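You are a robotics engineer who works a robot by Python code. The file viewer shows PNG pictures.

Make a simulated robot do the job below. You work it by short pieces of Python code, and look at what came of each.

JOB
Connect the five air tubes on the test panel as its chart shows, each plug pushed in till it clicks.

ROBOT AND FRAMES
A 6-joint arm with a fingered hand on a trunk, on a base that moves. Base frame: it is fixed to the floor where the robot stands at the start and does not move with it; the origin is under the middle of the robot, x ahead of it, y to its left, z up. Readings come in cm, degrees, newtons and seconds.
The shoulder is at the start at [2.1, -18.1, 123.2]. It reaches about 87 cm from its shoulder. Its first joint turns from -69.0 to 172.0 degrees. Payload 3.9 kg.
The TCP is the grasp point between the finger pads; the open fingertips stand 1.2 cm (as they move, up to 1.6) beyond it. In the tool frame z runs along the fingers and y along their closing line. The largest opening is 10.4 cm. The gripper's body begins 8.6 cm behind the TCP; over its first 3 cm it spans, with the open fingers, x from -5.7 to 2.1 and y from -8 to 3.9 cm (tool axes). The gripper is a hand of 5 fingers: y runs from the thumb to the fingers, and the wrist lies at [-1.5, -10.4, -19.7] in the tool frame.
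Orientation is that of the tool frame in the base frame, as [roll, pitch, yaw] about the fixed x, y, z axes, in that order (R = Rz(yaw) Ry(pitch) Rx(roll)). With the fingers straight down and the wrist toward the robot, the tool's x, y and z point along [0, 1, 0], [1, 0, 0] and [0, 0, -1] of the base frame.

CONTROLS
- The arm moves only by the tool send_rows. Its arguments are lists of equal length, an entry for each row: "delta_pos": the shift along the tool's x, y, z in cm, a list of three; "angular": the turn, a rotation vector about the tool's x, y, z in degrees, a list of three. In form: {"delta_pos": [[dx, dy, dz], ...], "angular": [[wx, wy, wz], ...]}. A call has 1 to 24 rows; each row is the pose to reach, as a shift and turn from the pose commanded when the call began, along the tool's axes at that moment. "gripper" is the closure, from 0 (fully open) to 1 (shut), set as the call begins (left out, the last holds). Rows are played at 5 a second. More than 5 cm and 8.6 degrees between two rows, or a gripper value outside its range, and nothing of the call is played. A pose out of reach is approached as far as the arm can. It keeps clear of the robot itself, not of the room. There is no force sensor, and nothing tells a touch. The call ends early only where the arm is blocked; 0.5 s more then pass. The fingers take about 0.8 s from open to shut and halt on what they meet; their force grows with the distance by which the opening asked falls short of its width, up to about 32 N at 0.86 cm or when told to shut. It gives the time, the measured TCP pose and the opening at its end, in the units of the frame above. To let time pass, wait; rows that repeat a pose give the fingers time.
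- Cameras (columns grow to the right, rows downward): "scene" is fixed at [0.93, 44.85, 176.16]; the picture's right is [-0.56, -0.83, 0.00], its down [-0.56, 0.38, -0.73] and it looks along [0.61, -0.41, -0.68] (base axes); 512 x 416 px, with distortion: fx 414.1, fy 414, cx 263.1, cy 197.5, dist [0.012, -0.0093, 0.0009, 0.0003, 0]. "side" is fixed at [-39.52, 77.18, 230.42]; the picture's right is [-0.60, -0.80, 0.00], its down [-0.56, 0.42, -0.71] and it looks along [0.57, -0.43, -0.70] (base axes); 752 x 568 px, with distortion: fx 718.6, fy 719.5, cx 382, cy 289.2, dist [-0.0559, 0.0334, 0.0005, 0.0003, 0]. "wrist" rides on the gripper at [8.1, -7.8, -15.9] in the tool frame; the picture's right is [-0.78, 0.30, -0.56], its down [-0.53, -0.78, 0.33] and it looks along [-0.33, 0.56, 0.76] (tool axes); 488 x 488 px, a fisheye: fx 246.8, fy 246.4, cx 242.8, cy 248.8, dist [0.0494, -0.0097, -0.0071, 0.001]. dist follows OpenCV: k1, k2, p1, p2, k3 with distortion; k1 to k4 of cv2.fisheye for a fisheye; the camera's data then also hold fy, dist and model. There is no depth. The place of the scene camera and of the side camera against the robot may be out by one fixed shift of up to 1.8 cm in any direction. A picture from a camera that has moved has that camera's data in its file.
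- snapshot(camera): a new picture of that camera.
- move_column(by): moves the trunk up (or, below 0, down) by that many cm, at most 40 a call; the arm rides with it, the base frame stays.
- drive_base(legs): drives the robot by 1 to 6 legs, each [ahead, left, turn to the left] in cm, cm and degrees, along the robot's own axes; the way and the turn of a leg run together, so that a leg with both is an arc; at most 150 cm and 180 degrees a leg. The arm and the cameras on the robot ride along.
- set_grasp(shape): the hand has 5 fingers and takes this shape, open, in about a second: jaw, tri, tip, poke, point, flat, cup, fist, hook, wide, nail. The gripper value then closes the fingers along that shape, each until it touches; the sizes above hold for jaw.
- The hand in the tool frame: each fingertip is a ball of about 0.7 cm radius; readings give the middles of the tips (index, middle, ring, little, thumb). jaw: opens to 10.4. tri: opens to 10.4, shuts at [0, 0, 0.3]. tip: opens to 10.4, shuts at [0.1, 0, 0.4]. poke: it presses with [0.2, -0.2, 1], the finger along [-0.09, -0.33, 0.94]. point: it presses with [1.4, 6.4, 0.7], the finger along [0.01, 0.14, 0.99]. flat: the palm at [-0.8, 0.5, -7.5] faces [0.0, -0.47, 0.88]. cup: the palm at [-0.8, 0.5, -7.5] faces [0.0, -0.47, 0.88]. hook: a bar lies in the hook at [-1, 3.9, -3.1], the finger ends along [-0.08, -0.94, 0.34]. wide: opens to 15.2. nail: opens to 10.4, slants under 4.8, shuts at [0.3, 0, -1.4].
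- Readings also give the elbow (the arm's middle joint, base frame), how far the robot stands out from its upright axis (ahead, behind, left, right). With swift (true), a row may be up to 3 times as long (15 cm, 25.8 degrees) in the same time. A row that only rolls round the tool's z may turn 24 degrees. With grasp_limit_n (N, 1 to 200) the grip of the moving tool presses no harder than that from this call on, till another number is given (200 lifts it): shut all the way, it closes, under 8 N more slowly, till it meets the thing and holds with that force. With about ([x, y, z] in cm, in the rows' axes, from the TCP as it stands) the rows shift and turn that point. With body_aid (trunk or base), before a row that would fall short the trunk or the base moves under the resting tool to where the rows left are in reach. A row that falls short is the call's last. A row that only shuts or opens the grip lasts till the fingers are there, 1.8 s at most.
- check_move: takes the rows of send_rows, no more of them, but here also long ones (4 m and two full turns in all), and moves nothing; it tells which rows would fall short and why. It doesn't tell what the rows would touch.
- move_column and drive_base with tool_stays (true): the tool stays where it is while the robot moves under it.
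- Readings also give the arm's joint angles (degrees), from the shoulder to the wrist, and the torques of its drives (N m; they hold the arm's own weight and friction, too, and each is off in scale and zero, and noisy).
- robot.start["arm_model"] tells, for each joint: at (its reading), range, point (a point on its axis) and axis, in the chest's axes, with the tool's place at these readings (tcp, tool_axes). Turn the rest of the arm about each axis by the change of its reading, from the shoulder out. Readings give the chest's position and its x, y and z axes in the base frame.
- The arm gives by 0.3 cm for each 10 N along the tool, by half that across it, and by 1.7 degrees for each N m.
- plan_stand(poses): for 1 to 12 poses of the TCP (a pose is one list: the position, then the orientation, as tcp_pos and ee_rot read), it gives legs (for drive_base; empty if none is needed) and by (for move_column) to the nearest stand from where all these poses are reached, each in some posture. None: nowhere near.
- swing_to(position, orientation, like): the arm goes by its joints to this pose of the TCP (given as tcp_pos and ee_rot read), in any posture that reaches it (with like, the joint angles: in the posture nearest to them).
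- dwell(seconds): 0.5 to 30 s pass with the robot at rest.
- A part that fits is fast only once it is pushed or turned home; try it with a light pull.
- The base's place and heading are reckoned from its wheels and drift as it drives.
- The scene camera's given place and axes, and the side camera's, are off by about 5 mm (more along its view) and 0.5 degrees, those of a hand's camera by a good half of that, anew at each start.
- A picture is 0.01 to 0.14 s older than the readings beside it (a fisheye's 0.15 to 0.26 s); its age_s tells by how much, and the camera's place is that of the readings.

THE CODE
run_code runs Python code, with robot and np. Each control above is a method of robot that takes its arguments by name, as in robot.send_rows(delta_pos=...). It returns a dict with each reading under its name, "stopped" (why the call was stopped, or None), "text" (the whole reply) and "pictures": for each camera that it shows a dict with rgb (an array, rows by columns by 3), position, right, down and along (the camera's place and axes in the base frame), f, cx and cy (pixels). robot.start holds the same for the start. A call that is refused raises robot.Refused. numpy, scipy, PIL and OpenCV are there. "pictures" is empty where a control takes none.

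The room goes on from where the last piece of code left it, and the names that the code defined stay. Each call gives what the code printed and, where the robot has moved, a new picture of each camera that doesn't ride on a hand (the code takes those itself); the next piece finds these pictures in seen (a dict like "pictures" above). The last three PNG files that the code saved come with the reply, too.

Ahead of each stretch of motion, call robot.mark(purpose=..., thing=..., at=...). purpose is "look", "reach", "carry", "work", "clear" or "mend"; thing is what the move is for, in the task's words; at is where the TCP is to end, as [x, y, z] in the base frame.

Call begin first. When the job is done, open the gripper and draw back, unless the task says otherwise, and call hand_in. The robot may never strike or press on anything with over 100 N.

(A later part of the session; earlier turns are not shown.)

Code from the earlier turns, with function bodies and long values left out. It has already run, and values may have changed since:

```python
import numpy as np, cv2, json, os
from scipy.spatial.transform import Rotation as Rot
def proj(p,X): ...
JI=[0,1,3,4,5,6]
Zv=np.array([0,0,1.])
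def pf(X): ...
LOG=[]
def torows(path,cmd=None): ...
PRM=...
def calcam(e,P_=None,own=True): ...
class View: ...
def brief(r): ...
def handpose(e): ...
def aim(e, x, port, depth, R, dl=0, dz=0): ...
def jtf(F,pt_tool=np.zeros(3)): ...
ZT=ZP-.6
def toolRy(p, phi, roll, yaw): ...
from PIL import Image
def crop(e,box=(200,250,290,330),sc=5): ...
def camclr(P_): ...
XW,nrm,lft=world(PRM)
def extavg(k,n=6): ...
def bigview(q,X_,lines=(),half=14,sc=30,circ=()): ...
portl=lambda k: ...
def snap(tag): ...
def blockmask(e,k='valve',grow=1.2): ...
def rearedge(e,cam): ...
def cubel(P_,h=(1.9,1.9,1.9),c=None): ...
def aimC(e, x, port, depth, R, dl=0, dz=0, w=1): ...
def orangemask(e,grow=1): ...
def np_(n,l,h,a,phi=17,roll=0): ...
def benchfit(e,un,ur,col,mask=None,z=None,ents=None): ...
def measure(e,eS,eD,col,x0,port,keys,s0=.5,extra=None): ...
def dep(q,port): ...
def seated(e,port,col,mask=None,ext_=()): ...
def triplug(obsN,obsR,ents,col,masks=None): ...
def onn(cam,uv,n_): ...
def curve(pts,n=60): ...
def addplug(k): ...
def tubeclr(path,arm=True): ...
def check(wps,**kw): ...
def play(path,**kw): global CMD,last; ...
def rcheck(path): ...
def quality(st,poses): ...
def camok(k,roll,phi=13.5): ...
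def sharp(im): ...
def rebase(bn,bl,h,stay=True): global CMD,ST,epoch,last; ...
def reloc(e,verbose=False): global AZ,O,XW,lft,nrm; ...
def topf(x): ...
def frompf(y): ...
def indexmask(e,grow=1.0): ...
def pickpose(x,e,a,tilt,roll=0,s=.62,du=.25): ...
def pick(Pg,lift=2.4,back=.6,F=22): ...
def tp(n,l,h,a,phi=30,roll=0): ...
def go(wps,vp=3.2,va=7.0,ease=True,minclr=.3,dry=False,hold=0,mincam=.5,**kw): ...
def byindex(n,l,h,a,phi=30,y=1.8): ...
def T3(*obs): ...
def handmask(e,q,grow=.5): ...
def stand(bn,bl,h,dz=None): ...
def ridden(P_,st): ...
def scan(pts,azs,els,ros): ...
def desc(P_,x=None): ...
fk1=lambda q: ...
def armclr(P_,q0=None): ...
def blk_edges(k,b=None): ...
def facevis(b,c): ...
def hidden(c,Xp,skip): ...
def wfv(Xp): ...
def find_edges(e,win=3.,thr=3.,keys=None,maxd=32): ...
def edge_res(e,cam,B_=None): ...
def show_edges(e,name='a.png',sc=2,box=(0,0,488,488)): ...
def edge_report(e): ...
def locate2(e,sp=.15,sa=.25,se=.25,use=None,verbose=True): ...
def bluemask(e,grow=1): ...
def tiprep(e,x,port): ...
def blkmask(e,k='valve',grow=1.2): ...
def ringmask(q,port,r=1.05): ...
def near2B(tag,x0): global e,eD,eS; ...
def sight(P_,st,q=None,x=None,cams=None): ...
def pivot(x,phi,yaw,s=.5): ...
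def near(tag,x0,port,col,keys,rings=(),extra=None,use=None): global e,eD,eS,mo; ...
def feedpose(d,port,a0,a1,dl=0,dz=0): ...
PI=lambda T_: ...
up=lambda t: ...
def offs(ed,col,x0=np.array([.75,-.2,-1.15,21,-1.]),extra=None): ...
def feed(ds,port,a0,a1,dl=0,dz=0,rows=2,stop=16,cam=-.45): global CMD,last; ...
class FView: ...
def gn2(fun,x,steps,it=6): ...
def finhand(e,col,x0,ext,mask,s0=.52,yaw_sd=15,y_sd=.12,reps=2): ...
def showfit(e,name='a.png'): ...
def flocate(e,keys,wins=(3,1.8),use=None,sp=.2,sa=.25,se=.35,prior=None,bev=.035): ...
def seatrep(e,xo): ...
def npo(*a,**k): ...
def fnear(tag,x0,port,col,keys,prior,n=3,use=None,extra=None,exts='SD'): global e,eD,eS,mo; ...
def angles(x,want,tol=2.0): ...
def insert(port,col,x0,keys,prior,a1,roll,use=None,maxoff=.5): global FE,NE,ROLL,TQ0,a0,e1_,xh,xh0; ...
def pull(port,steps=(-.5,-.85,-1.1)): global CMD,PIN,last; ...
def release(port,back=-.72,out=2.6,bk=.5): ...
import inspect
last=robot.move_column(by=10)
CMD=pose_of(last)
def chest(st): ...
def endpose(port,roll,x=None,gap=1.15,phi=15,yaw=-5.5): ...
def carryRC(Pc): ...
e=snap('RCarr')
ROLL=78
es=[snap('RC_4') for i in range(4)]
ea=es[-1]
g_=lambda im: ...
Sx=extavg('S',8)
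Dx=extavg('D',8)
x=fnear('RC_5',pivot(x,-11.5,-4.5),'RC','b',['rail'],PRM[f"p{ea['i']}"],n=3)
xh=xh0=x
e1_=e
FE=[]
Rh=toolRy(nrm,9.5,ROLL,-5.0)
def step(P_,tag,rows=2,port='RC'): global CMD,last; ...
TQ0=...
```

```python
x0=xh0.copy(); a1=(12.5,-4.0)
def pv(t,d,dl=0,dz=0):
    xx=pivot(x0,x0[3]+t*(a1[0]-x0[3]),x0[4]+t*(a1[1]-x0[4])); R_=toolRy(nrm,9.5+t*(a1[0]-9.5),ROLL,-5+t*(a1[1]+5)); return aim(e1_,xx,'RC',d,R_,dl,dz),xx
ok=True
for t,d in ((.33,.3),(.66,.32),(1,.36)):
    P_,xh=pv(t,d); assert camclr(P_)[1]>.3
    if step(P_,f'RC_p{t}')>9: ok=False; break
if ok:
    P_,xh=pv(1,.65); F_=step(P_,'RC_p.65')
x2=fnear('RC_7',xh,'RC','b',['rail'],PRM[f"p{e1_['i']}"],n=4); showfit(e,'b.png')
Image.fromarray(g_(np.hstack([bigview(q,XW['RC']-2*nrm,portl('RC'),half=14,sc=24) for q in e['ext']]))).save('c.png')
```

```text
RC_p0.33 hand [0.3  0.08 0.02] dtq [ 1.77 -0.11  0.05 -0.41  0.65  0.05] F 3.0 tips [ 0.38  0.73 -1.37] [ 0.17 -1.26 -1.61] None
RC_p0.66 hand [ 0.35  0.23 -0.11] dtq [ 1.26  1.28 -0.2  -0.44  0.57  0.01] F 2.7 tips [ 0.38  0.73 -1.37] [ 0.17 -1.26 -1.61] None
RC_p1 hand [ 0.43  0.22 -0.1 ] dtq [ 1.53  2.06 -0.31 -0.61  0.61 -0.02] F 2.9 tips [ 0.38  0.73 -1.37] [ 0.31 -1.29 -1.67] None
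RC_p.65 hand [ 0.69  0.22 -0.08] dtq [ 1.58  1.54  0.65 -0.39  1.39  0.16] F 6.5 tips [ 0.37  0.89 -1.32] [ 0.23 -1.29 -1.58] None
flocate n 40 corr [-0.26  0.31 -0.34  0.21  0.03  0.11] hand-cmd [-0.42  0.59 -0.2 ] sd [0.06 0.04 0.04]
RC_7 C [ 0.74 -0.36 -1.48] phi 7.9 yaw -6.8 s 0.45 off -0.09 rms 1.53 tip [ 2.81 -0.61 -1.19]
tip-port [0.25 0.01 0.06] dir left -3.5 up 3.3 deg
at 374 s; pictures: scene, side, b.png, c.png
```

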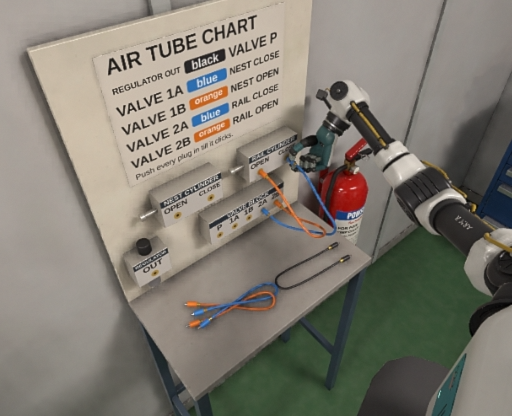

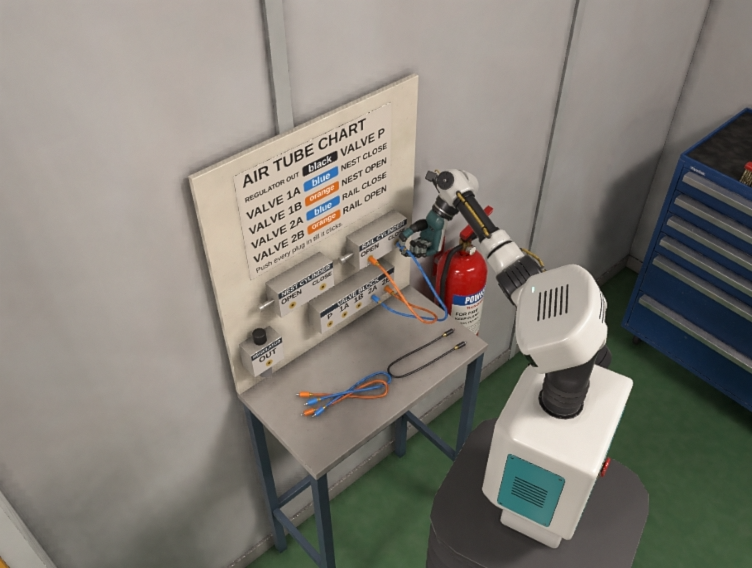

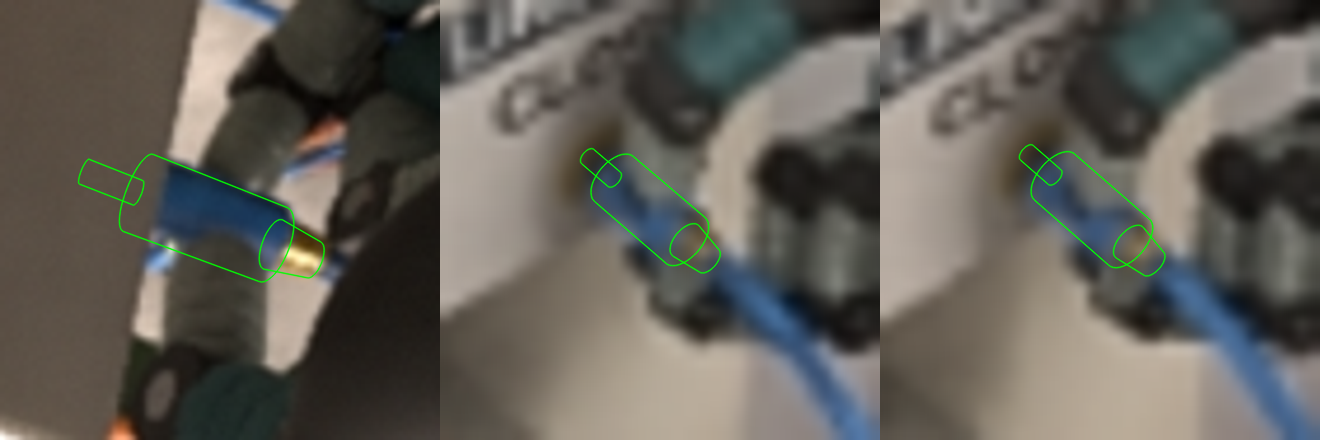

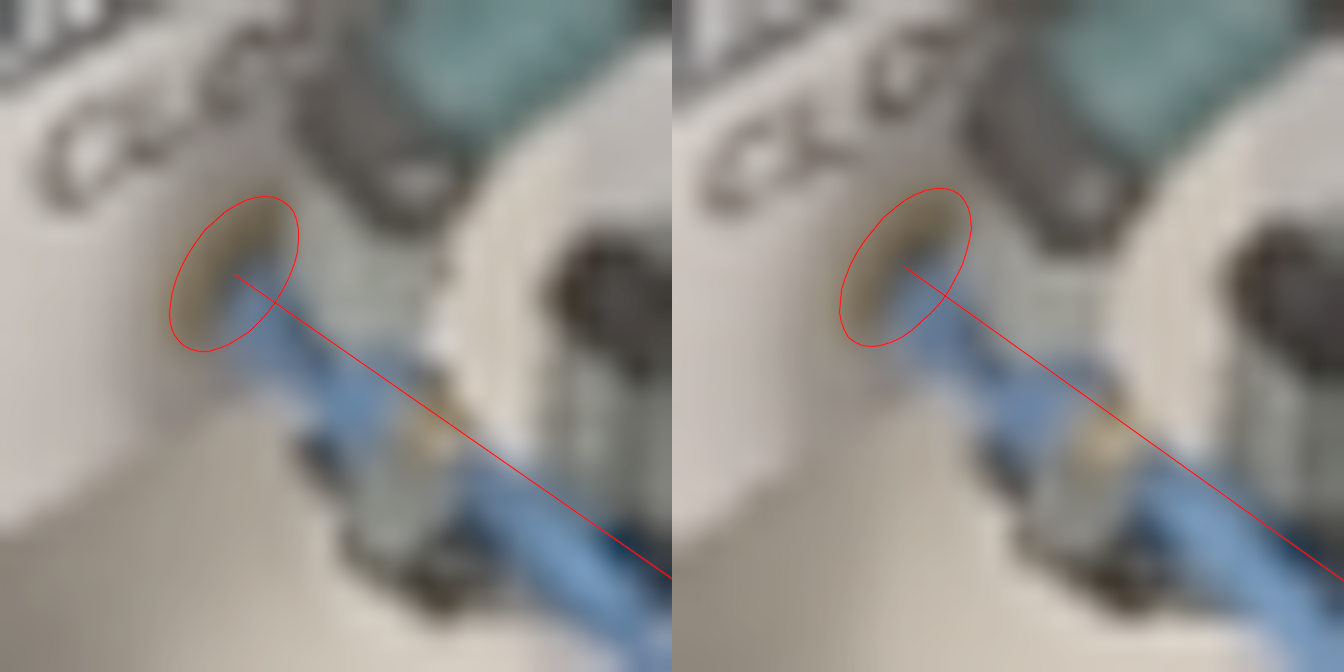

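```python
for d,dl,dz in ((.95,-.15,.1),(1.3,-.2,.12),(1.6,-.2,.12),(1.8,-.2,.12)):
    P_,xh=pv(1,d,dl,dz); assert camclr(P_)[1]>.3
    if step(P_,f'RC_p{d}')>16: break
x2=fnear('RC_8',x2,'RC','b',['rail'],PRM[f"p{e['i']}"],n=4); showfit(e,'b.png')
Image.fromarray(g_(np.hstack([bigview(q,XW['RC']-2*nrm,portl('RC'),half=14,sc=24) for q in e['ext']]))).save('c.png')
```

```text
RC_p0.95 hand [0.71 0.05 0.02] dtq [ 2.19  1.1   0.64 -0.45  2.07  0.2 ] F 9.6 tips [ 0.37  0.89 -1.32] [ 0.25 -1.2  -1.6 ] None
RC_p1.3 hand [ 0.88 -0.13  0.03] dtq [ 4.55  0.72  1.02 -0.64  2.81  0.25] F 13.1 tips [ 0.37  0.89 -1.32] [ 0.07 -1.18 -1.62] None
RC_p1.6 hand [ 0.97 -0.06  0.05] dtq [ 5.74 -0.04  1.66 -0.54  3.55  0.3 ] F 16.5 tips [ 0.37  0.89 -1.32] [ 0.07 -1.18 -1.62] None
flocate n 36 corr [-0.18  0.36 -0.35  0.13  0.   -0.01] hand-cmd [-0.97  0.56 -0.23] sd [0.07 0.04 0.04]
RC_8 C [ 0.52 -0.27 -1.48] phi 14.7 yaw -4.4 s 0.30 off -0.08 rms 1.36 tip [ 2.55 -0.43 -0.95]
tip-port [ 0.42  0.02 -0.08] dir left 2.3 up -0.6 deg
at 376 s; pictures: scene, side, b.png, c.png
```

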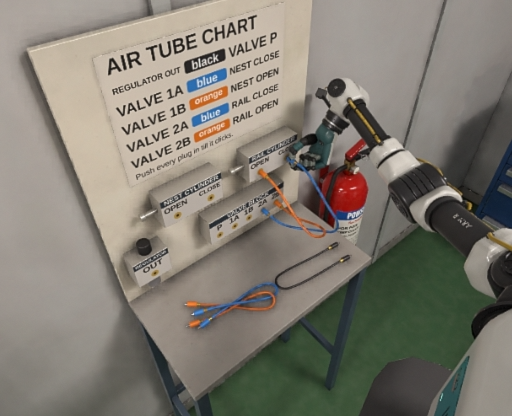

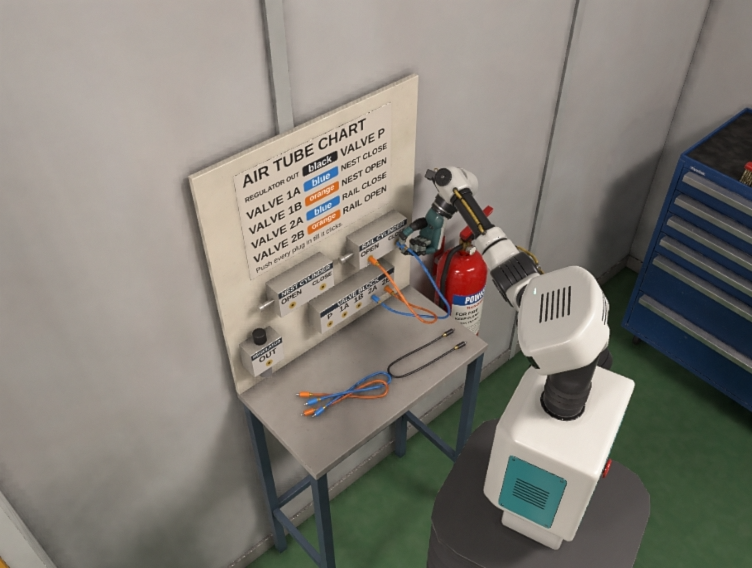

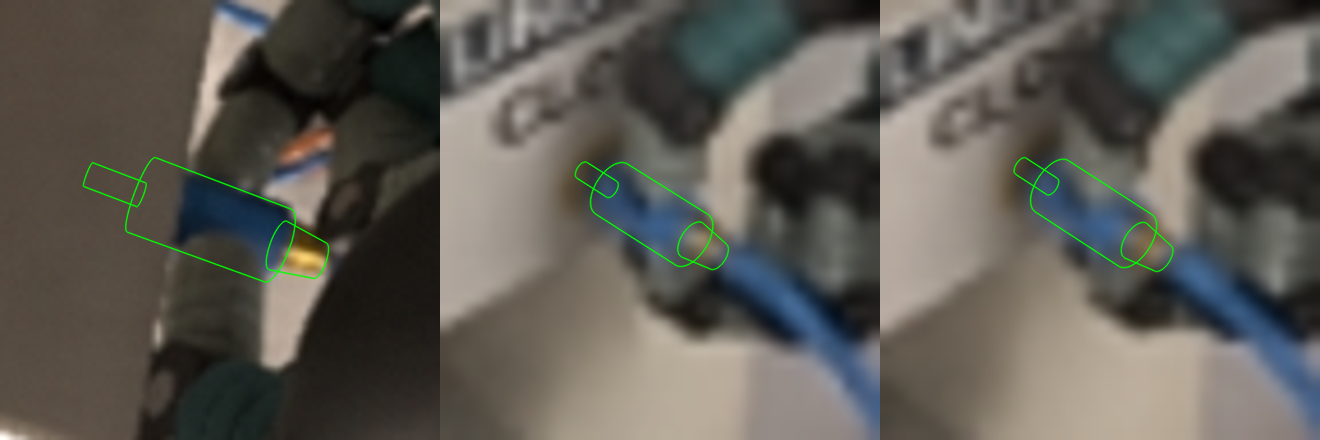

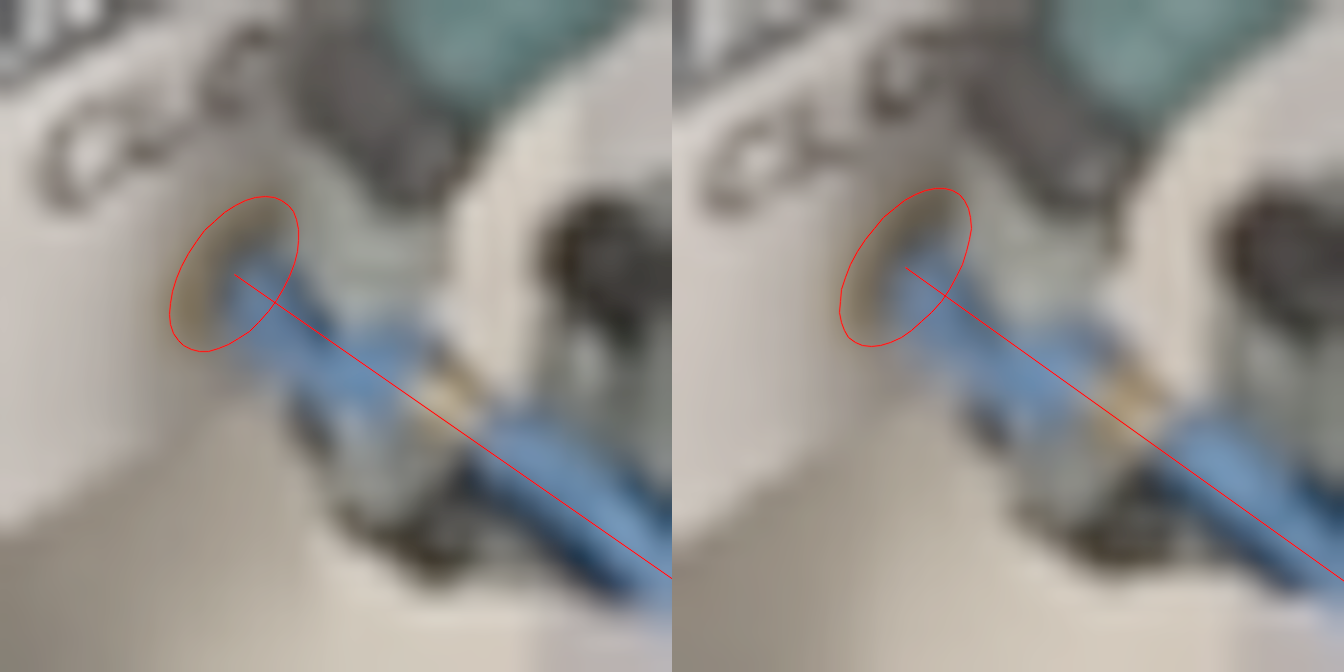

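```python
Jm=np.array([jtf(v) for v in (-nrm,lft,Zv)]).T; print(Jm.round(3))
for q in FE:
    dt=(q['tq']-TQ0)[JI]; w=1/np.array([1.2,1.2,.6,.25,.12,.08]); f=np.linalg.lstsq(Jm*w[:,None],-dt*w,rcond=None)[0]; print(q['tag'],f.round(1),(dt+Jm@f).round(2))
dt=(e['tq']-TQ0)[JI]; print(dt)
print(len(LOG),type(LOG))
for q in LOG if isinstance(LOG,list) else LOG.values():
    if str(q['tag']).startswith('RO_') and 'tq' in q: print(q['tag'],q['tq'][JI].round(2),q['tips'][4],(pf(q['tcp'])-pf(q['cmd'][0])).round(2),pf(q['tcp']).round(2))
```

```text
[[-0.21  0.07  0.53]
 [ 0.06 -0.6   0.19]
 [-0.07  0.12  0.26]
 [ 0.    0.19  0.12]
 [-0.21 -0.02  0.05]
 [-0.03 -0.02 -0.01]]
RC_s0 [0. 0. 0.] [0. 0. 0. 0. 0. 0.]
RC_s0.08 [ 0.7 -0.6  1. ] [ 0.97 -0.82 -0.19 -0.21  0.03 -0.11]
RC_s0.3 [ 3.2  0.1 -0.3] [ 1.38 -1.22 -0.18 -0.3   0.03 -0.14]
RC_p0.33 [ 2.8  1.4 -0.4] [ 1.08 -0.87 -0.08 -0.18  0.01 -0.06]
RC_p0.66 [ 2.1  2.4 -1. ] [ 0.48 -0.26 -0.31 -0.09  0.03 -0.09]
RC_p1 [ 1.9  3.6 -1.6] [ 0.54 -0.28 -0.44 -0.11  0.04 -0.13]
RC_p.65 [ 5.7  2.7 -1.7] [-0.33 -0.06  0.12 -0.06  0.02 -0.05]
RC_p0.95 [ 8.9  2.5 -1.3] [-0.22 -0.14 -0.04 -0.1   0.04 -0.11]
RC_p1.3 [12.   3.3 -2.5] [ 0.91 -1.02 -0.11 -0.28  0.04 -0.16]
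RC_p1.6 [15.3  2.6 -3.2] [ 0.98 -1.35  0.03 -0.38  0.05 -0.2 ]
[ 5.74 -0.04  1.66 -0.54  3.55  0.3 ]
214 <class 'list'>
RO_-0.2 [13.48  9.78  4.91  0.    0.53  0.14] [ 0.27 -1.21 -1.59] [-0.14 -0.32 -0.07] [ -2.61 -13.17 111.04]
RO_0.1 [15.24  8.92  4.62 -0.32  1.15  0.12] [ 0.42 -1.19 -1.5 ] [-0.11 -0.27 -0.21] [ -2.28 -13.12 110.9 ]
RO_0.4 [13.58  9.08  5.06 -0.02  0.34  0.15] [ 0.37 -0.76 -1.48] [ 0.04 -0.34  0.03] [ -1.84 -13.19 111.14]
RO_0.7 [13.98  9.3   4.53 -0.07  0.43  0.09] [ 0.18 -0.56 -1.49] [ 0.1  -0.27 -0.1 ] [ -1.46 -13.14 111.04]
RO_a [12.97  9.77  4.87 -0.15  0.47  0.1 ] [ 0.37 -1.28 -1.45] [ 0.2  -0.02 -0.03] [ -3.36 -12.81 110.93]
RO_b [13.44  9.46  4.7  -0.15  0.51  0.12] [ 0.35 -1.31 -1.48] [ 0.08 -0.01  0.01] [ -2.82 -12.51 111.05]
RO_-0.2 [13.85  9.37  4.86 -0.13  0.45  0.1 ] [ 0.35 -1.31 -1.48] [0.1  0.02 0.04] [ -2.6  -12.47 110.84]
RO_0.1 [13.77  9.67  4.69 -0.11  0.65  0.13] [ 0.35 -1.31 -1.48] [0.03 0.1  0.05] [ -2.37 -12.39 110.85]
RO_0.4 [14.89  9.42  4.57 -0.45  1.08  0.18] [ 0.24 -1.17 -1.58] [-0.    0.06  0.07] [ -2.1  -12.42 110.87]
RO_0.7 [16.72  9.28  4.88 -0.65  2.06  0.22] [ 0.24 -1.17 -1.58] [-0.3   0.08 -0.08] [ -2.08 -12.47 110.8 ]
RO_1.0 [16.64  9.53  5.03 -0.95  2.71  0.3 ] [ 0.24 -1.17 -1.58] [-0.47  0.04 -0.08] [ -1.94 -12.56 110.88]
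RO_1.3 [18.19  9.07  4.61 -1.32  3.07  0.29] [ 0.24 -1.17 -1.58] [-0.57  0.03 -0.02] [ -1.74 -12.59 110.96]
RO_1.6 [17.11 10.18  4.97 -1.18  3.2   0.38] [ 0.09 -1.2  -1.58] [-0.39 -0.04 -0.01] [ -1.25 -12.66 110.97]
RO_in [17.11 10.18  4.97 -1.18  3.2   0.38] [ 0.09 -1.2  -1.58] [-0.39 -0.04 -0.01] [ -1.25 -12.66 110.97]
RO_pull-0.5 [15.82  8.46  4.78 -0.72  1.24  0.21] [ 0.23 -1.23 -1.7 ] [-0.09  0.04  0.01] [ -1.45 -12.58 110.99]
RO_pull-0.85 [12.69  9.66  4.47 -0.1  -0.04  0.16] [ 0.39 -1.19 -1.6 ] [0.27 0.12 0.05] [ -1.44 -12.5  111.03]
RO_pull-1.1 [11.91  9.82  5.13  0.31 -0.7   0.13] [ 0.47 -1.37 -1.58] [0.55 0.06 0.05] [ -1.41 -12.56 111.03]
RO_pull [11.91  9.82  5.13  0.31 -0.7   0.13] [ 0.47 -1.37 -1.58] [0.55 0.06 0.05] [ -1.41 -12.56 111.03]
at 376 s; pictures: none, as the robot has not moved
```

```python
P_,xh=pv(1,1.75,-.14,.05)
last=robot.send_rows(**torows([P_]),gripper=1.0,grasp_limit_n=28); CMD=(P_[0].copy(),P_[1].copy())
prev=None
for d in (1.9,2.1):
    P_,xh=pv(1,d,-.14,.05); assert camclr(P_)[1]>.1
    F_=step(P_,f'RC_p{d}')
    if F_>21 or dep(FE[-1],'RC')[0]>1.4: break
x2=fnear('RC_9',x2,'RC','b',['rail'],PRM[f"p{e['i']}"],n=4); showfit(e,'b.png')
Image.fromarray(g_(np.hstack([bigview(q,XW['RC']-2*nrm,portl('RC'),half=14,sc=24) for q in e['ext']]))).save('c.png')
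```

```text
RC_p1.9 hand [ 1.27 -0.14 -0.13] dtq [ 5.92 -1.48  1.95 -0.29  3.99  0.32] F 18.5 tips [ 0.37  0.89 -1.32] [-0.11 -1.23 -1.57] None
RC_p2.1 hand [ 1.52 -0.24  0.01] dtq [ 4.73 -1.4   2.66 -0.14  4.08  0.42] F 18.9 tips [ 0.37  0.89 -1.32] [-0.16 -1.22 -1.56] None
flocate n 38 corr [-0.26  0.42 -0.33  0.14  0.04 -0.05] hand-cmd [-0.98  0.39 -0.18] sd [0.08 0.04 0.04]
RC_9 C [ 0.14 -0.22 -1.39] phi 15.1 yaw -4.5 s 0.05 off 0.04 rms 1.29 tip [ 2.16 -0.38 -0.85]
tip-port [ 0.55  0.08 -0.15] dir left 2.7 up -0.3 deg
at 378 s; pictures: scene, side, b.png, c.png
```

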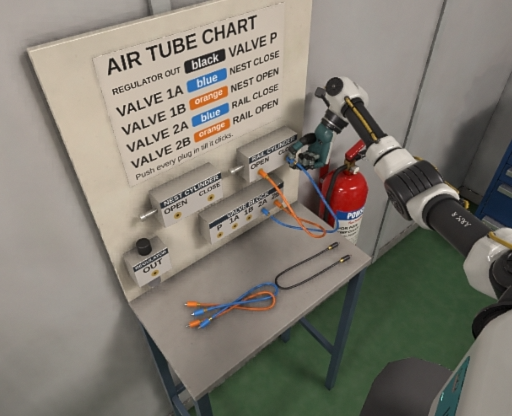

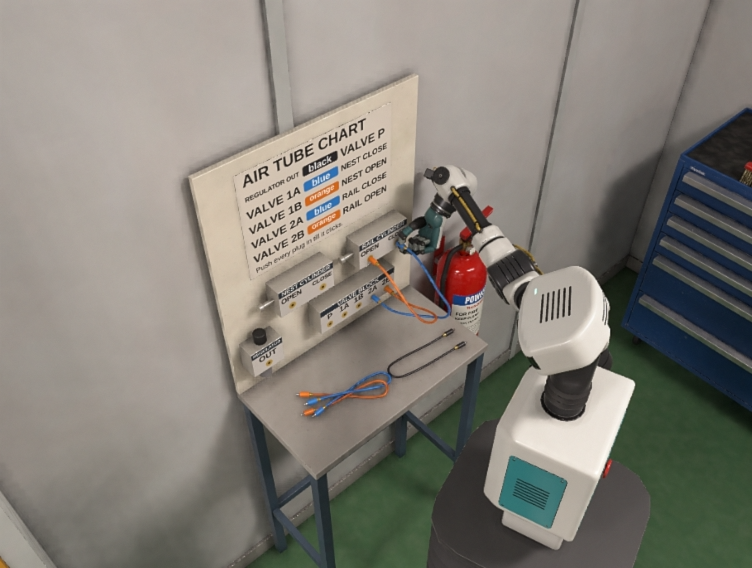

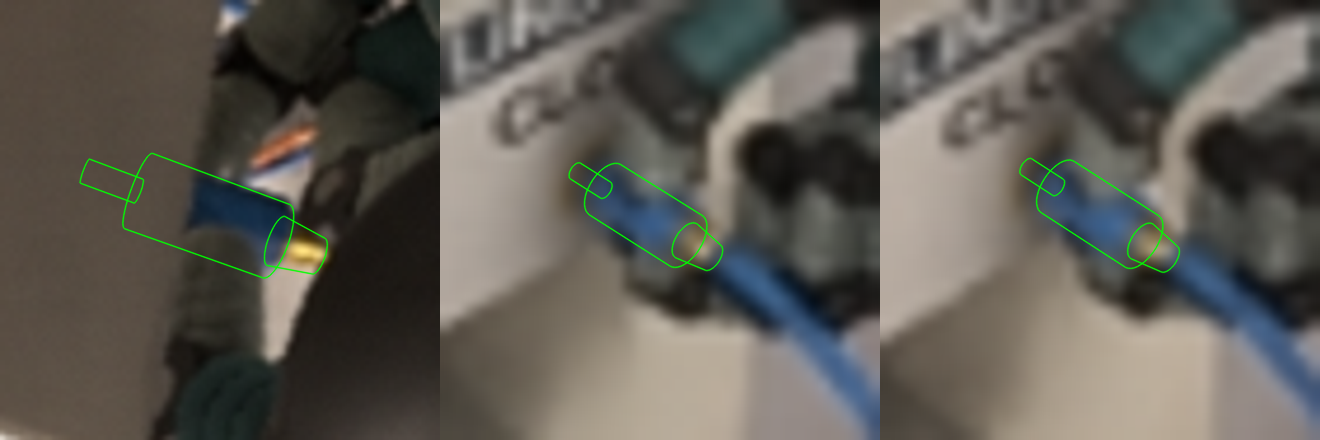

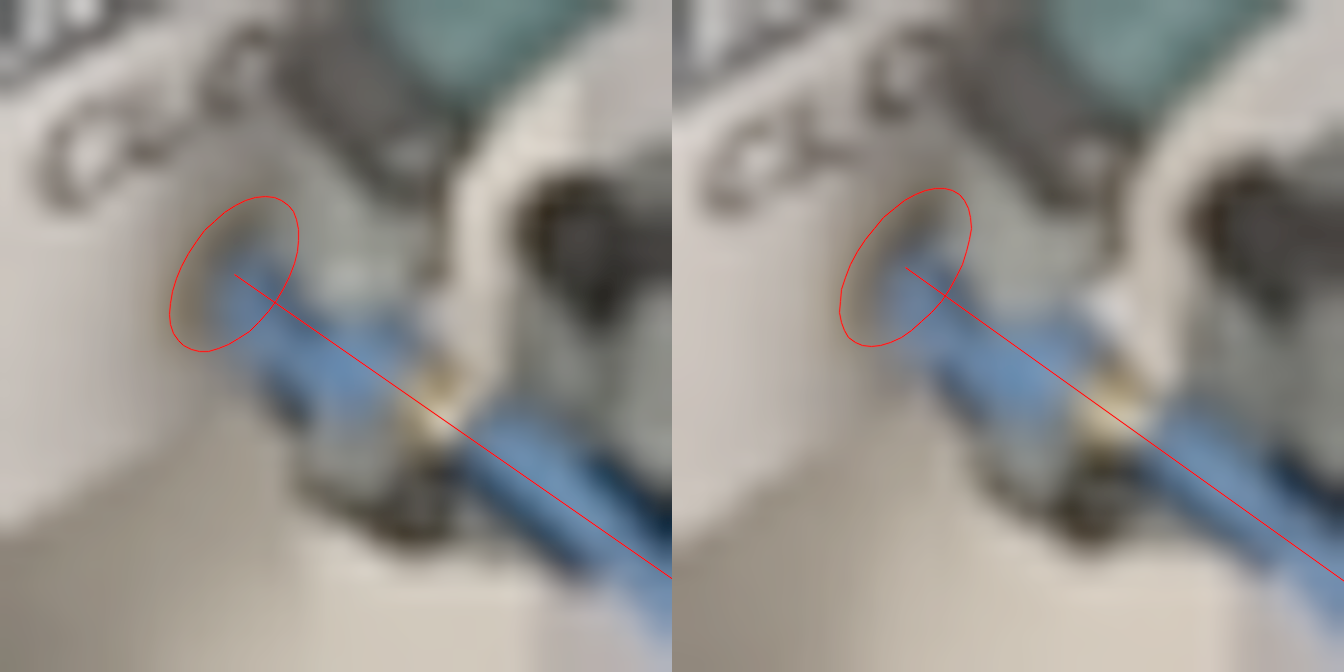

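```python
Sx=extavg('S',10); Dx=extavg('D',10)
def axprof(q,k,w=.25,ds=np.arange(-.5,5,.05)):
    cam=calcam(q); im=q['rgb'].astype(np.float32); out=[]
    a=proj(cam,XW[k]-ds[:,None]*nrm); t=a[-1]-a[0]; sc=np.linalg.norm(t)/(ds[-1]-ds[0]); t/=np.linalg.norm(t); nn=np.array([-t[1],t[0]])
    G=(a[None]+np.linspace(-w,w,5)[:,None,None]*sc*nn).astype(np.float32); return ds,cv2.remap(im,G[...,0].copy(),G[...,1].copy(),cv2.INTER_CUBIC).mean(0)
def axstrip(q,k,sc=110):
    cam=calcam(q); ds=np.arange(-1,5,1/sc); a=proj(cam,XW[k]-ds[:,None]*nrm); t=a[-1]-a[0]; s_=np.linalg.norm(t)/(ds[-1]-ds[0]); t/=np.linalg.norm(t); nn=np.array([-t[1],t[0]])
    G=(a[None]+np.arange(-.9,.9,1/sc)[:,None,None]*s_*nn).astype(np.float32); im=cv2.remap(q['rgb'],G[...,0].copy(),G[...,1].copy(),cv2.INTER_CUBIC).copy()
    for d in (0,1,2,3,4): cv2.line(im,(int((d+1)*sc),0),(int((d+1)*sc),25),(255,0,0),1)
    cv2.putText(im,k,(5,20),0,.7,(255,255,255),2); return im
def collar(q,k,col):
    ds,p=axprof(q,k); y={'b':p[:,0]-p[:,2],'o':p[:,1]/p[:,0]*255,'k':p[:,0]-p[:,2]}[col]; m=(ds>2)&(ds<4.2); y=y[m]; d=ds[m]; i=y.argmax(); thr=(y[i]+max(y[:i+1].min(),y[i:].min()))/2; w=np.clip(y-thr,0,None); return round(float((w*d).sum()/w.sum()),2)
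for k,c in (('2A','b'),('2B','o'),('RO','o'),('RC','b')): print(k,[collar(q,k,c) for q in (Sx,Dx)])
Image.fromarray(np.vstack([np.hstack([axstrip(q,k) for q in (Sx,Dx)]) for k in ('2A','2B','RO','RC')])).save('a.png')
```

```text
2A [2.75, 2.76]
2B [2.98, 2.82]
RO [2.87, 2.92]
RC [3.12, 3.1]
at 378 s; pictures: a.png
```

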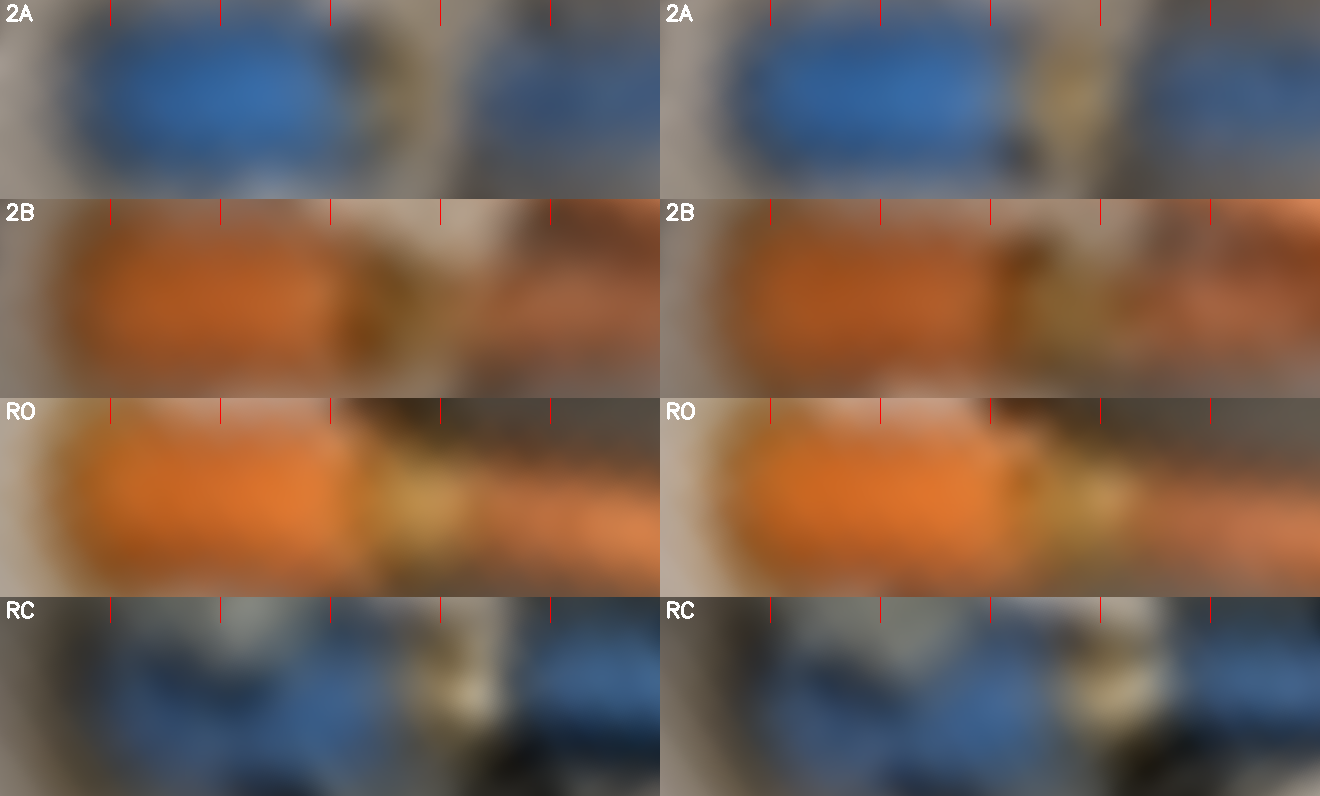

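```python
hp_,hR=handpose(e); mouth=hR.T@(XW['RC']+.25*nrm-hp_); print('mouth in tool',mouth)
Jm=np.array([jtf(v,mouth) for v in (-nrm,lft,Zv)]).T; print(Jm.round(3))
for q in FE[4:]:
    dt=(q['tq']-TQ0)[JI]; w=1/np.array([1.2,1.2,.6,.25,.15,.06]); f=np.linalg.lstsq(Jm*w[:,None],-dt*w,rcond=None)[0]; print(q['tag'],f.round(1),(dt+Jm@f).round(2),'read-cmd',(pf(q['tcp'])-pf(q['cmd'][0])).round(2),np.degrees(Rot.from_matrix(q['R']@q['cmd'][1].T).as_rotvec()@np.c_[nrm,lft,Zv]).round(2))
for c_,r_ in (((0,-4.3,-1.9),1.0),((0,-4.2,-4.2),1.1),((0,-3.8,-6.8),1.9),((-.15,-1.22,-1.56),.65),((.37,.89,-1.32),.65),((.3,3.7,-2.3),.85),((.5,4.5,-4.6),1)):
    p=pf(hp_+hR@np.array(c_)); print(c_,(p-[0,0,ZT]).round(2),'clear',round(-p[0]-r_,2))
Image.fromarray(g_(crop(e,(150,200,330,400),5))).save('a.png')
```

```text
mouth in tool [ 1.88 -0.49 -1.02]
[[-0.21  0.07  0.54]
 [ 0.08 -0.62  0.19]
 [-0.08  0.11  0.29]
 [-0.01  0.19  0.11]
 [-0.2  -0.04  0.06]
 [-0.03 -0.03 -0.02]]
RC_p0.66 [ 1.7  2.3 -1.4] [ 0.3  -0.28 -0.49 -0.18  0.07 -0.07] read-cmd [-0.17  0.23  0.02] [-0.01 -0.1   0.38]
RC_p1 [ 1.3  3.3 -2.2] [ 0.27 -0.32 -0.7  -0.25  0.1  -0.11] read-cmd [-0.14  0.22  0.05] [-0.25  0.42  0.31]
RC_p.65 [ 5.7  2.8 -1.7] [-0.35 -0.09 -0.01 -0.1   0.04 -0.04] read-cmd [-0.16  0.22  0.08] [-0.23  0.51  0.31]
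RC_p0.95 [ 8.9  2.7 -1.6] [-0.33 -0.18 -0.26 -0.19  0.08 -0.08] read-cmd [-0.44  0.2   0.08] [-0.21  0.61  0.42]
RC_p1.3 [12.   3.4 -2.8] [ 0.75 -1.04 -0.42 -0.4   0.08 -0.11] read-cmd [-0.62  0.08  0.07] [-0.21  0.61  0.12]
RC_p1.6 [15.6  2.9 -3.5] [ 0.83 -1.34 -0.31 -0.49  0.09 -0.12] read-cmd [-0.83  0.15  0.09] [-0.11  0.59  0.11]
RC_p1.9 [18.2  1.2 -2.9] [ 0.69 -1.37 -0.25 -0.51  0.09 -0.13] read-cmd [-0.83  0.01 -0.03] [-0.08  0.27  0.21]
RC_p2.1 [19.2  1.  -2.3] [-0.38 -0.98  0.53 -0.34  0.04 -0.06] read-cmd [-0.78 -0.09  0.1 ] [-0.08  0.27  0.11]
(0, -4.3, -1.9) [ -1.34 -22.41  29.26] clear 0.34
(0, -4.2, -4.2) [ -1.84 -24.62  29.66] clear 0.74
(0, -3.8, -6.8) [ -2.42 -27.18  29.84] clear 0.52
(-0.15, -1.22, -1.56) [ -1.64 -22.68  26.18] clear 0.99
(0.37, 0.89, -1.32) [ -1.24 -23.    24.06] clear 0.59
(0.3, 3.7, -2.3) [ -1.73 -24.5   21.53] clear 0.88
(0.5, 4.5, -4.6) [ -2.08 -26.9   21.25] clear 1.08
at 378 s; pictures: a.png
```

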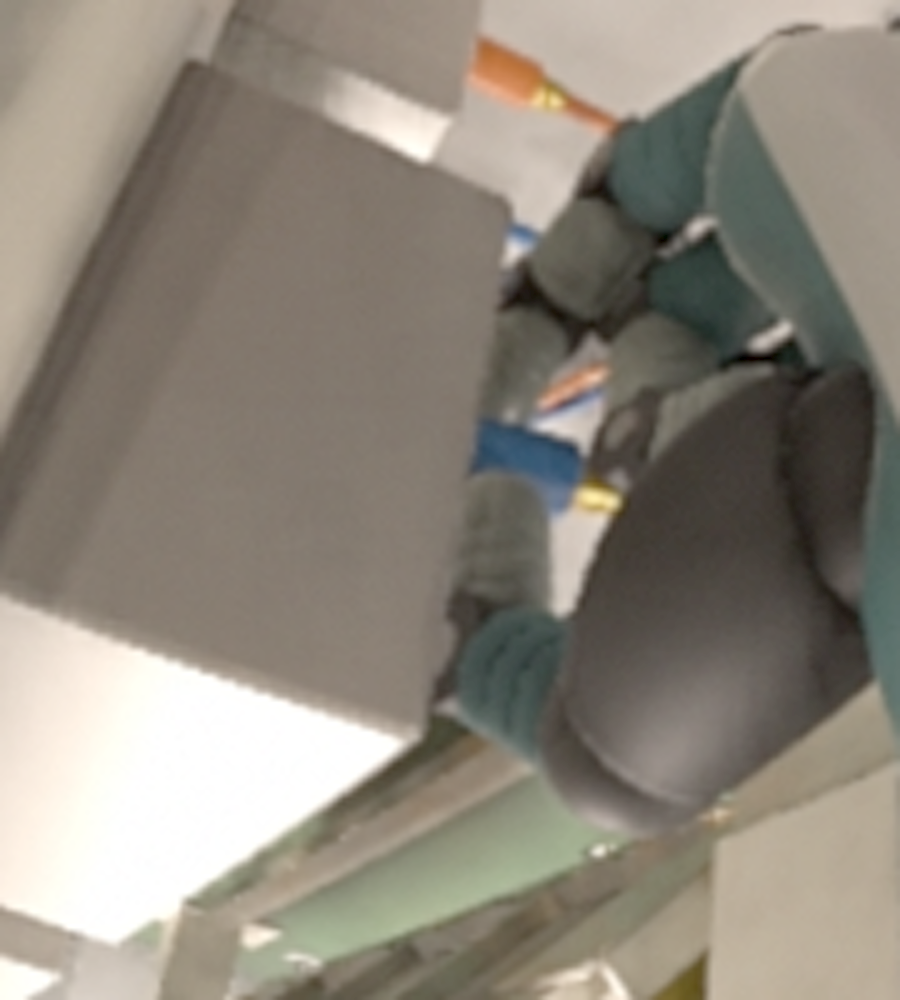

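```python
def pw(d,dl,dz,ya=-4.,ph=12.5):
    xx=np.array([.3,-.25,-1.42,ph,ya]); P0,_=pv(1,d,dl,dz); g=P0[0]+P0[1]@np.array([.15,-.2,-1.45]); R_=toolRy(nrm,ph,ROLL,ya); return g-R_@np.array([.15,-.2,-1.45]),R_
path=[pw(2.15,-.14,-.12,-3),pw(2.15,0.02,-.05,-2),pw(2.15,0.02,.1,-1.5),pw(2.15,-.14,.2,-1.5),pw(2.15,-.28,.05,-1.5),pw(2.15,-.14,-.1,-1.5),pw(2.15,-.08,0,-1.5),pw(2.15,-.08,0,-1.5)]
print(min(camclr(p)[1] for p in path))
last=robot.send_rows(**torows(path),gripper=1.0,grasp_limit_n=200); CMD=(path[-1][0].copy(),path[-1][1].copy()); brief(last)
x2=fnear('RC_10',x2,'RC','b',['rail'],PRM[f"p{e['i']}"],n=6); showfit(e,'b.png'); dt=(e['tq']-TQ0)[JI]; print(dt.round(2),'F',dt[4]/.215,[collar(q,'RC','b') for q in e['ext']])
Image.fromarray(np.hstack([axstrip(q,'RC') for q in e['ext']])).save('a.png')
```

```text
1.4
t 379.5 stop None tcp [ 67.08  -6.47 111.05] err(n,l,z) [-0.79 -0.04  0.14] rot err [-0.14  0.35  0.08] gap 0.36 tips [0.37, 0.89, -1.32] [-0.25, -1.12, -1.58]
   q [51.9, 47.4, 0.0, 49.4, 70.8, -103.4, 102.3] tq [17.68, 10.03, 0.96, 7.42, -0.26, 3.68, 0.55]
flocate n 36 corr [-0.16  0.35 -0.37  0.24  0.01 -0.06] hand-cmd [-0.89  0.38 -0.17] sd [0.07 0.04 0.05]
RC_10 C [ 0.14 -0.22 -1.39] phi 15.1 yaw -4.5 s 0.10 off 0.04 rms 1.21 tip [ 2.16 -0.38 -0.85]
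tip-port [ 0.68  0.15 -0.09] dir left 3.2 up 2.1 deg
[ 3.6  -0.81  1.51 -0.37  3.54  0.36] F 16.46511627906977 [3.09, 3.09]
at 380 s; pictures: scene, side, b.png, a.png
```

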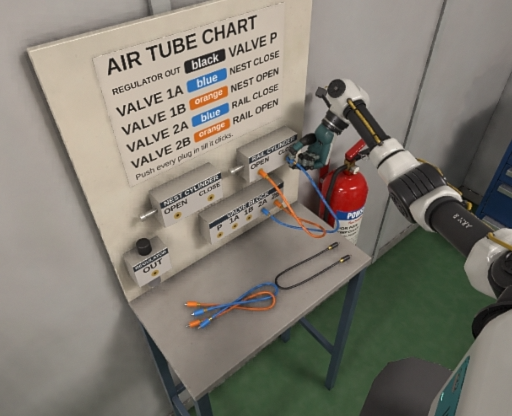

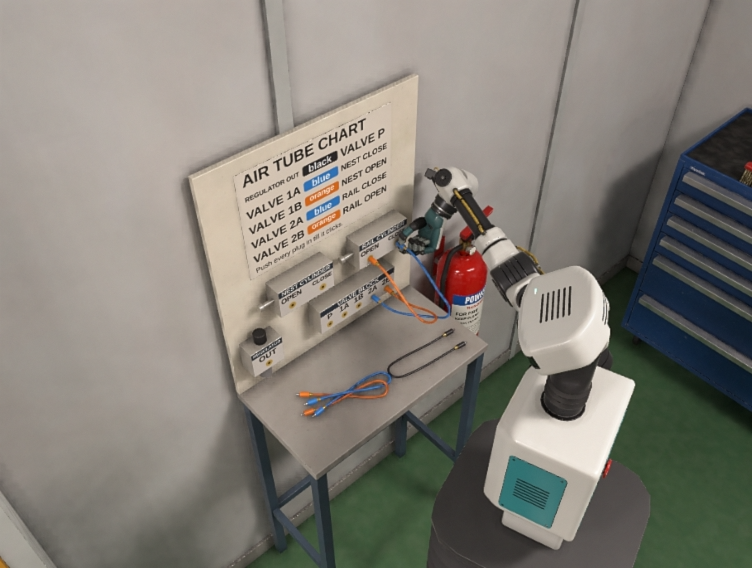

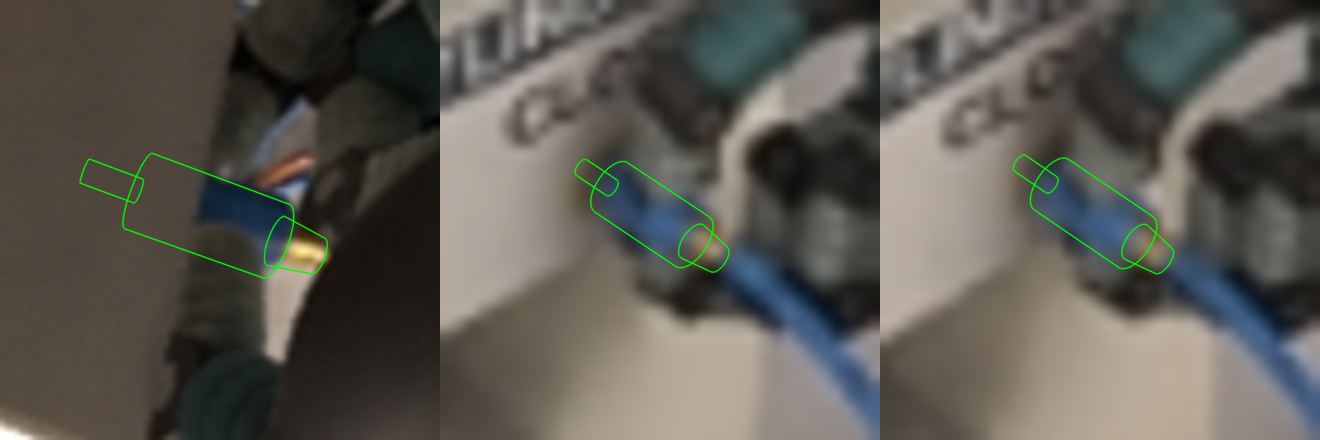

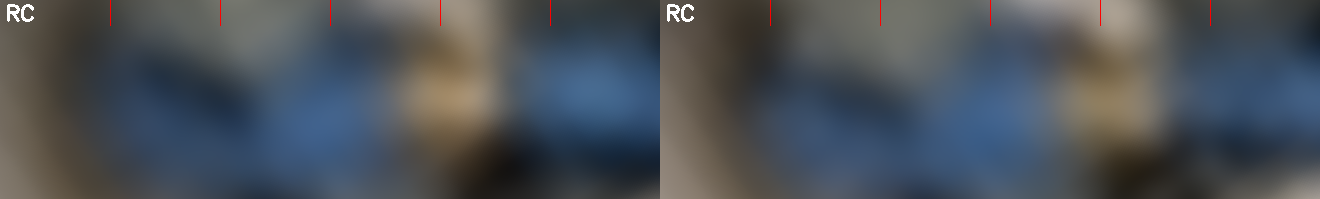

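```python
for d in (1.7,1.35):
    P_=pw(d,-.08,0.03,-2.5); F_=step(P_,f'RC_u{d}',rows=3)
x2=fnear('RC_11',x2,'RC','b',['rail'],PRM[f"p{e['i']}"],n=6); showfit(e,'b.png'); dt=(e['tq']-TQ0)[JI]; print(dt.round(2),'F',dt[4]/.215,[collar(q,'RC','b') for q in e['ext']])
Image.fromarray(np.hstack([axstrip(q,'RC') for q in e['ext']])).save('a.png')
```

```text
RC_u1.7 hand [ 1.63 -0.09  0.04] dtq [ 3.39 -1.24  0.7  -0.04  1.82  0.08] F 8.5 tips [ 0.37  0.89 -1.32] [-0.05 -1.11 -1.65] None
RC_u1.35 hand [ 1.42 -0.07  0.05] dtq [ 1.24 -1.56  0.04 -0.26  0.54 -0.09] F 2.5 tips [ 0.37  0.89 -1.32] [-0.05 -1.11 -1.65] None
flocate n 36 corr [-0.18  0.41 -0.34  0.19  0.02  0.02] hand-cmd [-0.26  0.46 -0.2 ] sd [0.07 0.04 0.04]
RC_11 C [ 0.28 -0.21 -1.39] phi 13.5 yaw -2.8 s 0.15 off 0.06 rms 1.27 tip [ 2.32 -0.31 -0.9 ]
tip-port [ 0.66  0.12 -0.18] dir left 1.1 up 0.0 deg
[ 1.24 -1.56  0.04 -0.26  0.54 -0.09] F 2.511627906976744 [3.02, 2.99]
at 381 s; pictures: scene, side, b.png, a.png
```

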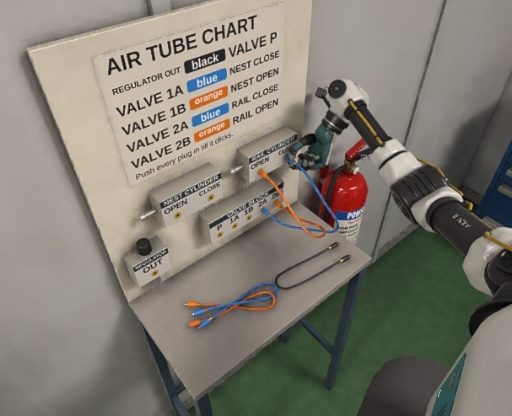

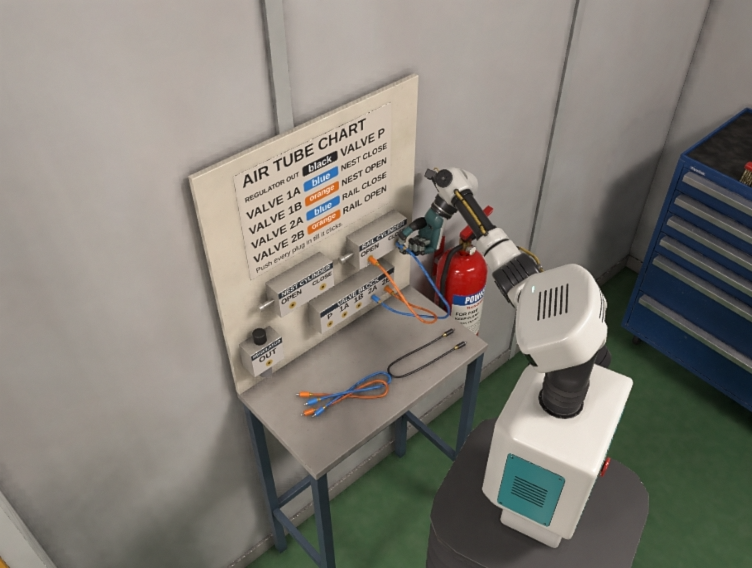

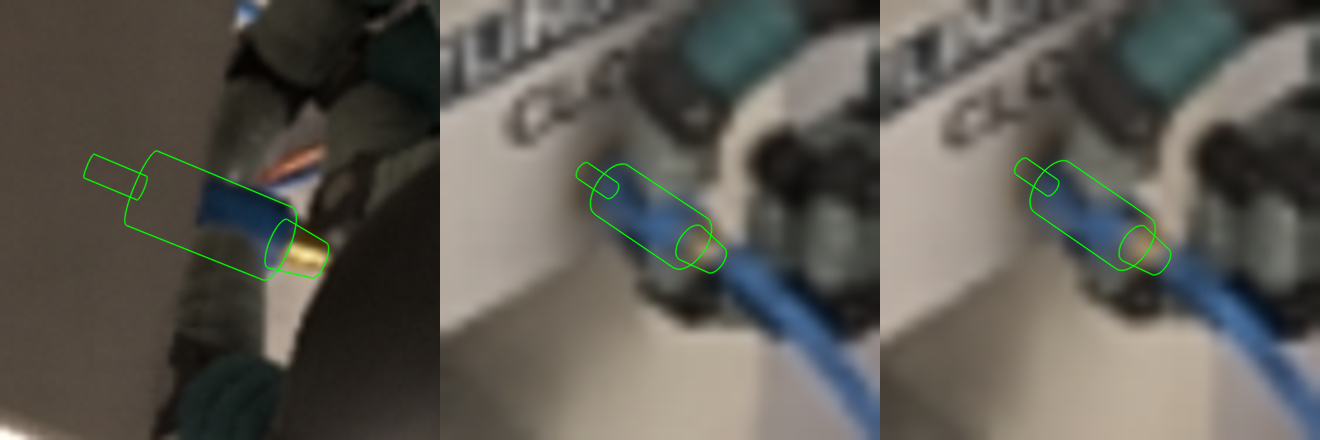

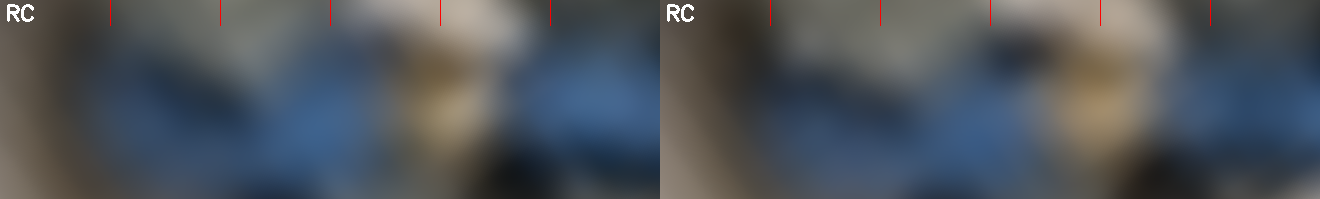

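```python
for d in (1.1,.9):
    P_=pw(d,-.08,0.05,-3); F_=step(P_,f'RC_u{d}',rows=3)
    if F_<-4.5: break
x2=fnear('RC_12',x2,'RC','b',['rail'],PRM[f"p{e['i']}"],n=6); showfit(e,'b.png'); dt=(e['tq']-TQ0)[JI]; print(dt.round(2),'F',dt[4]/.215,[collar(q,'RC','b') for q in e['ext']])
Image.fromarray(np.hstack([axstrip(q,'RC') for q in e['ext']])).save('a.png')
```

```text
RC_u1.1 hand [ 1.36 -0.13  0.19] dtq [-0.11  0.22  0.19  0.02 -0.08 -0.11] F -0.4 tips [ 0.37  0.89 -1.32] [ 0.07 -1.19 -1.67] None
RC_u0.9 hand [ 1.36  0.05 -0.03] dtq [-1.18  0.5  -0.15 -0.04 -0.93 -0.18] F -4.4 tips [ 0.41  0.79 -1.47] [ 0.1 -1.2 -1.6] None
flocate n 36 corr [-0.25  0.36 -0.23  0.25  0.06  0.01] hand-cmd [ 0.04  0.56 -0.16] sd [0.07 0.04 0.04]
RC_12 C [ 0.45 -0.24 -1.38] phi 10.6 yaw -1.6 s 0.22 off 0.11 rms 1.47 tip [ 2.52 -0.3  -1.  ]
tip-port [ 0.68  0.08 -0.13] dir left -2.1 up -0.9 deg
[-1.18  0.5  -0.15 -0.04 -0.93 -0.18] F -4.325581395348838 [2.88, 2.82]
at 383 s; pictures: scene, side, b.png, a.png
```

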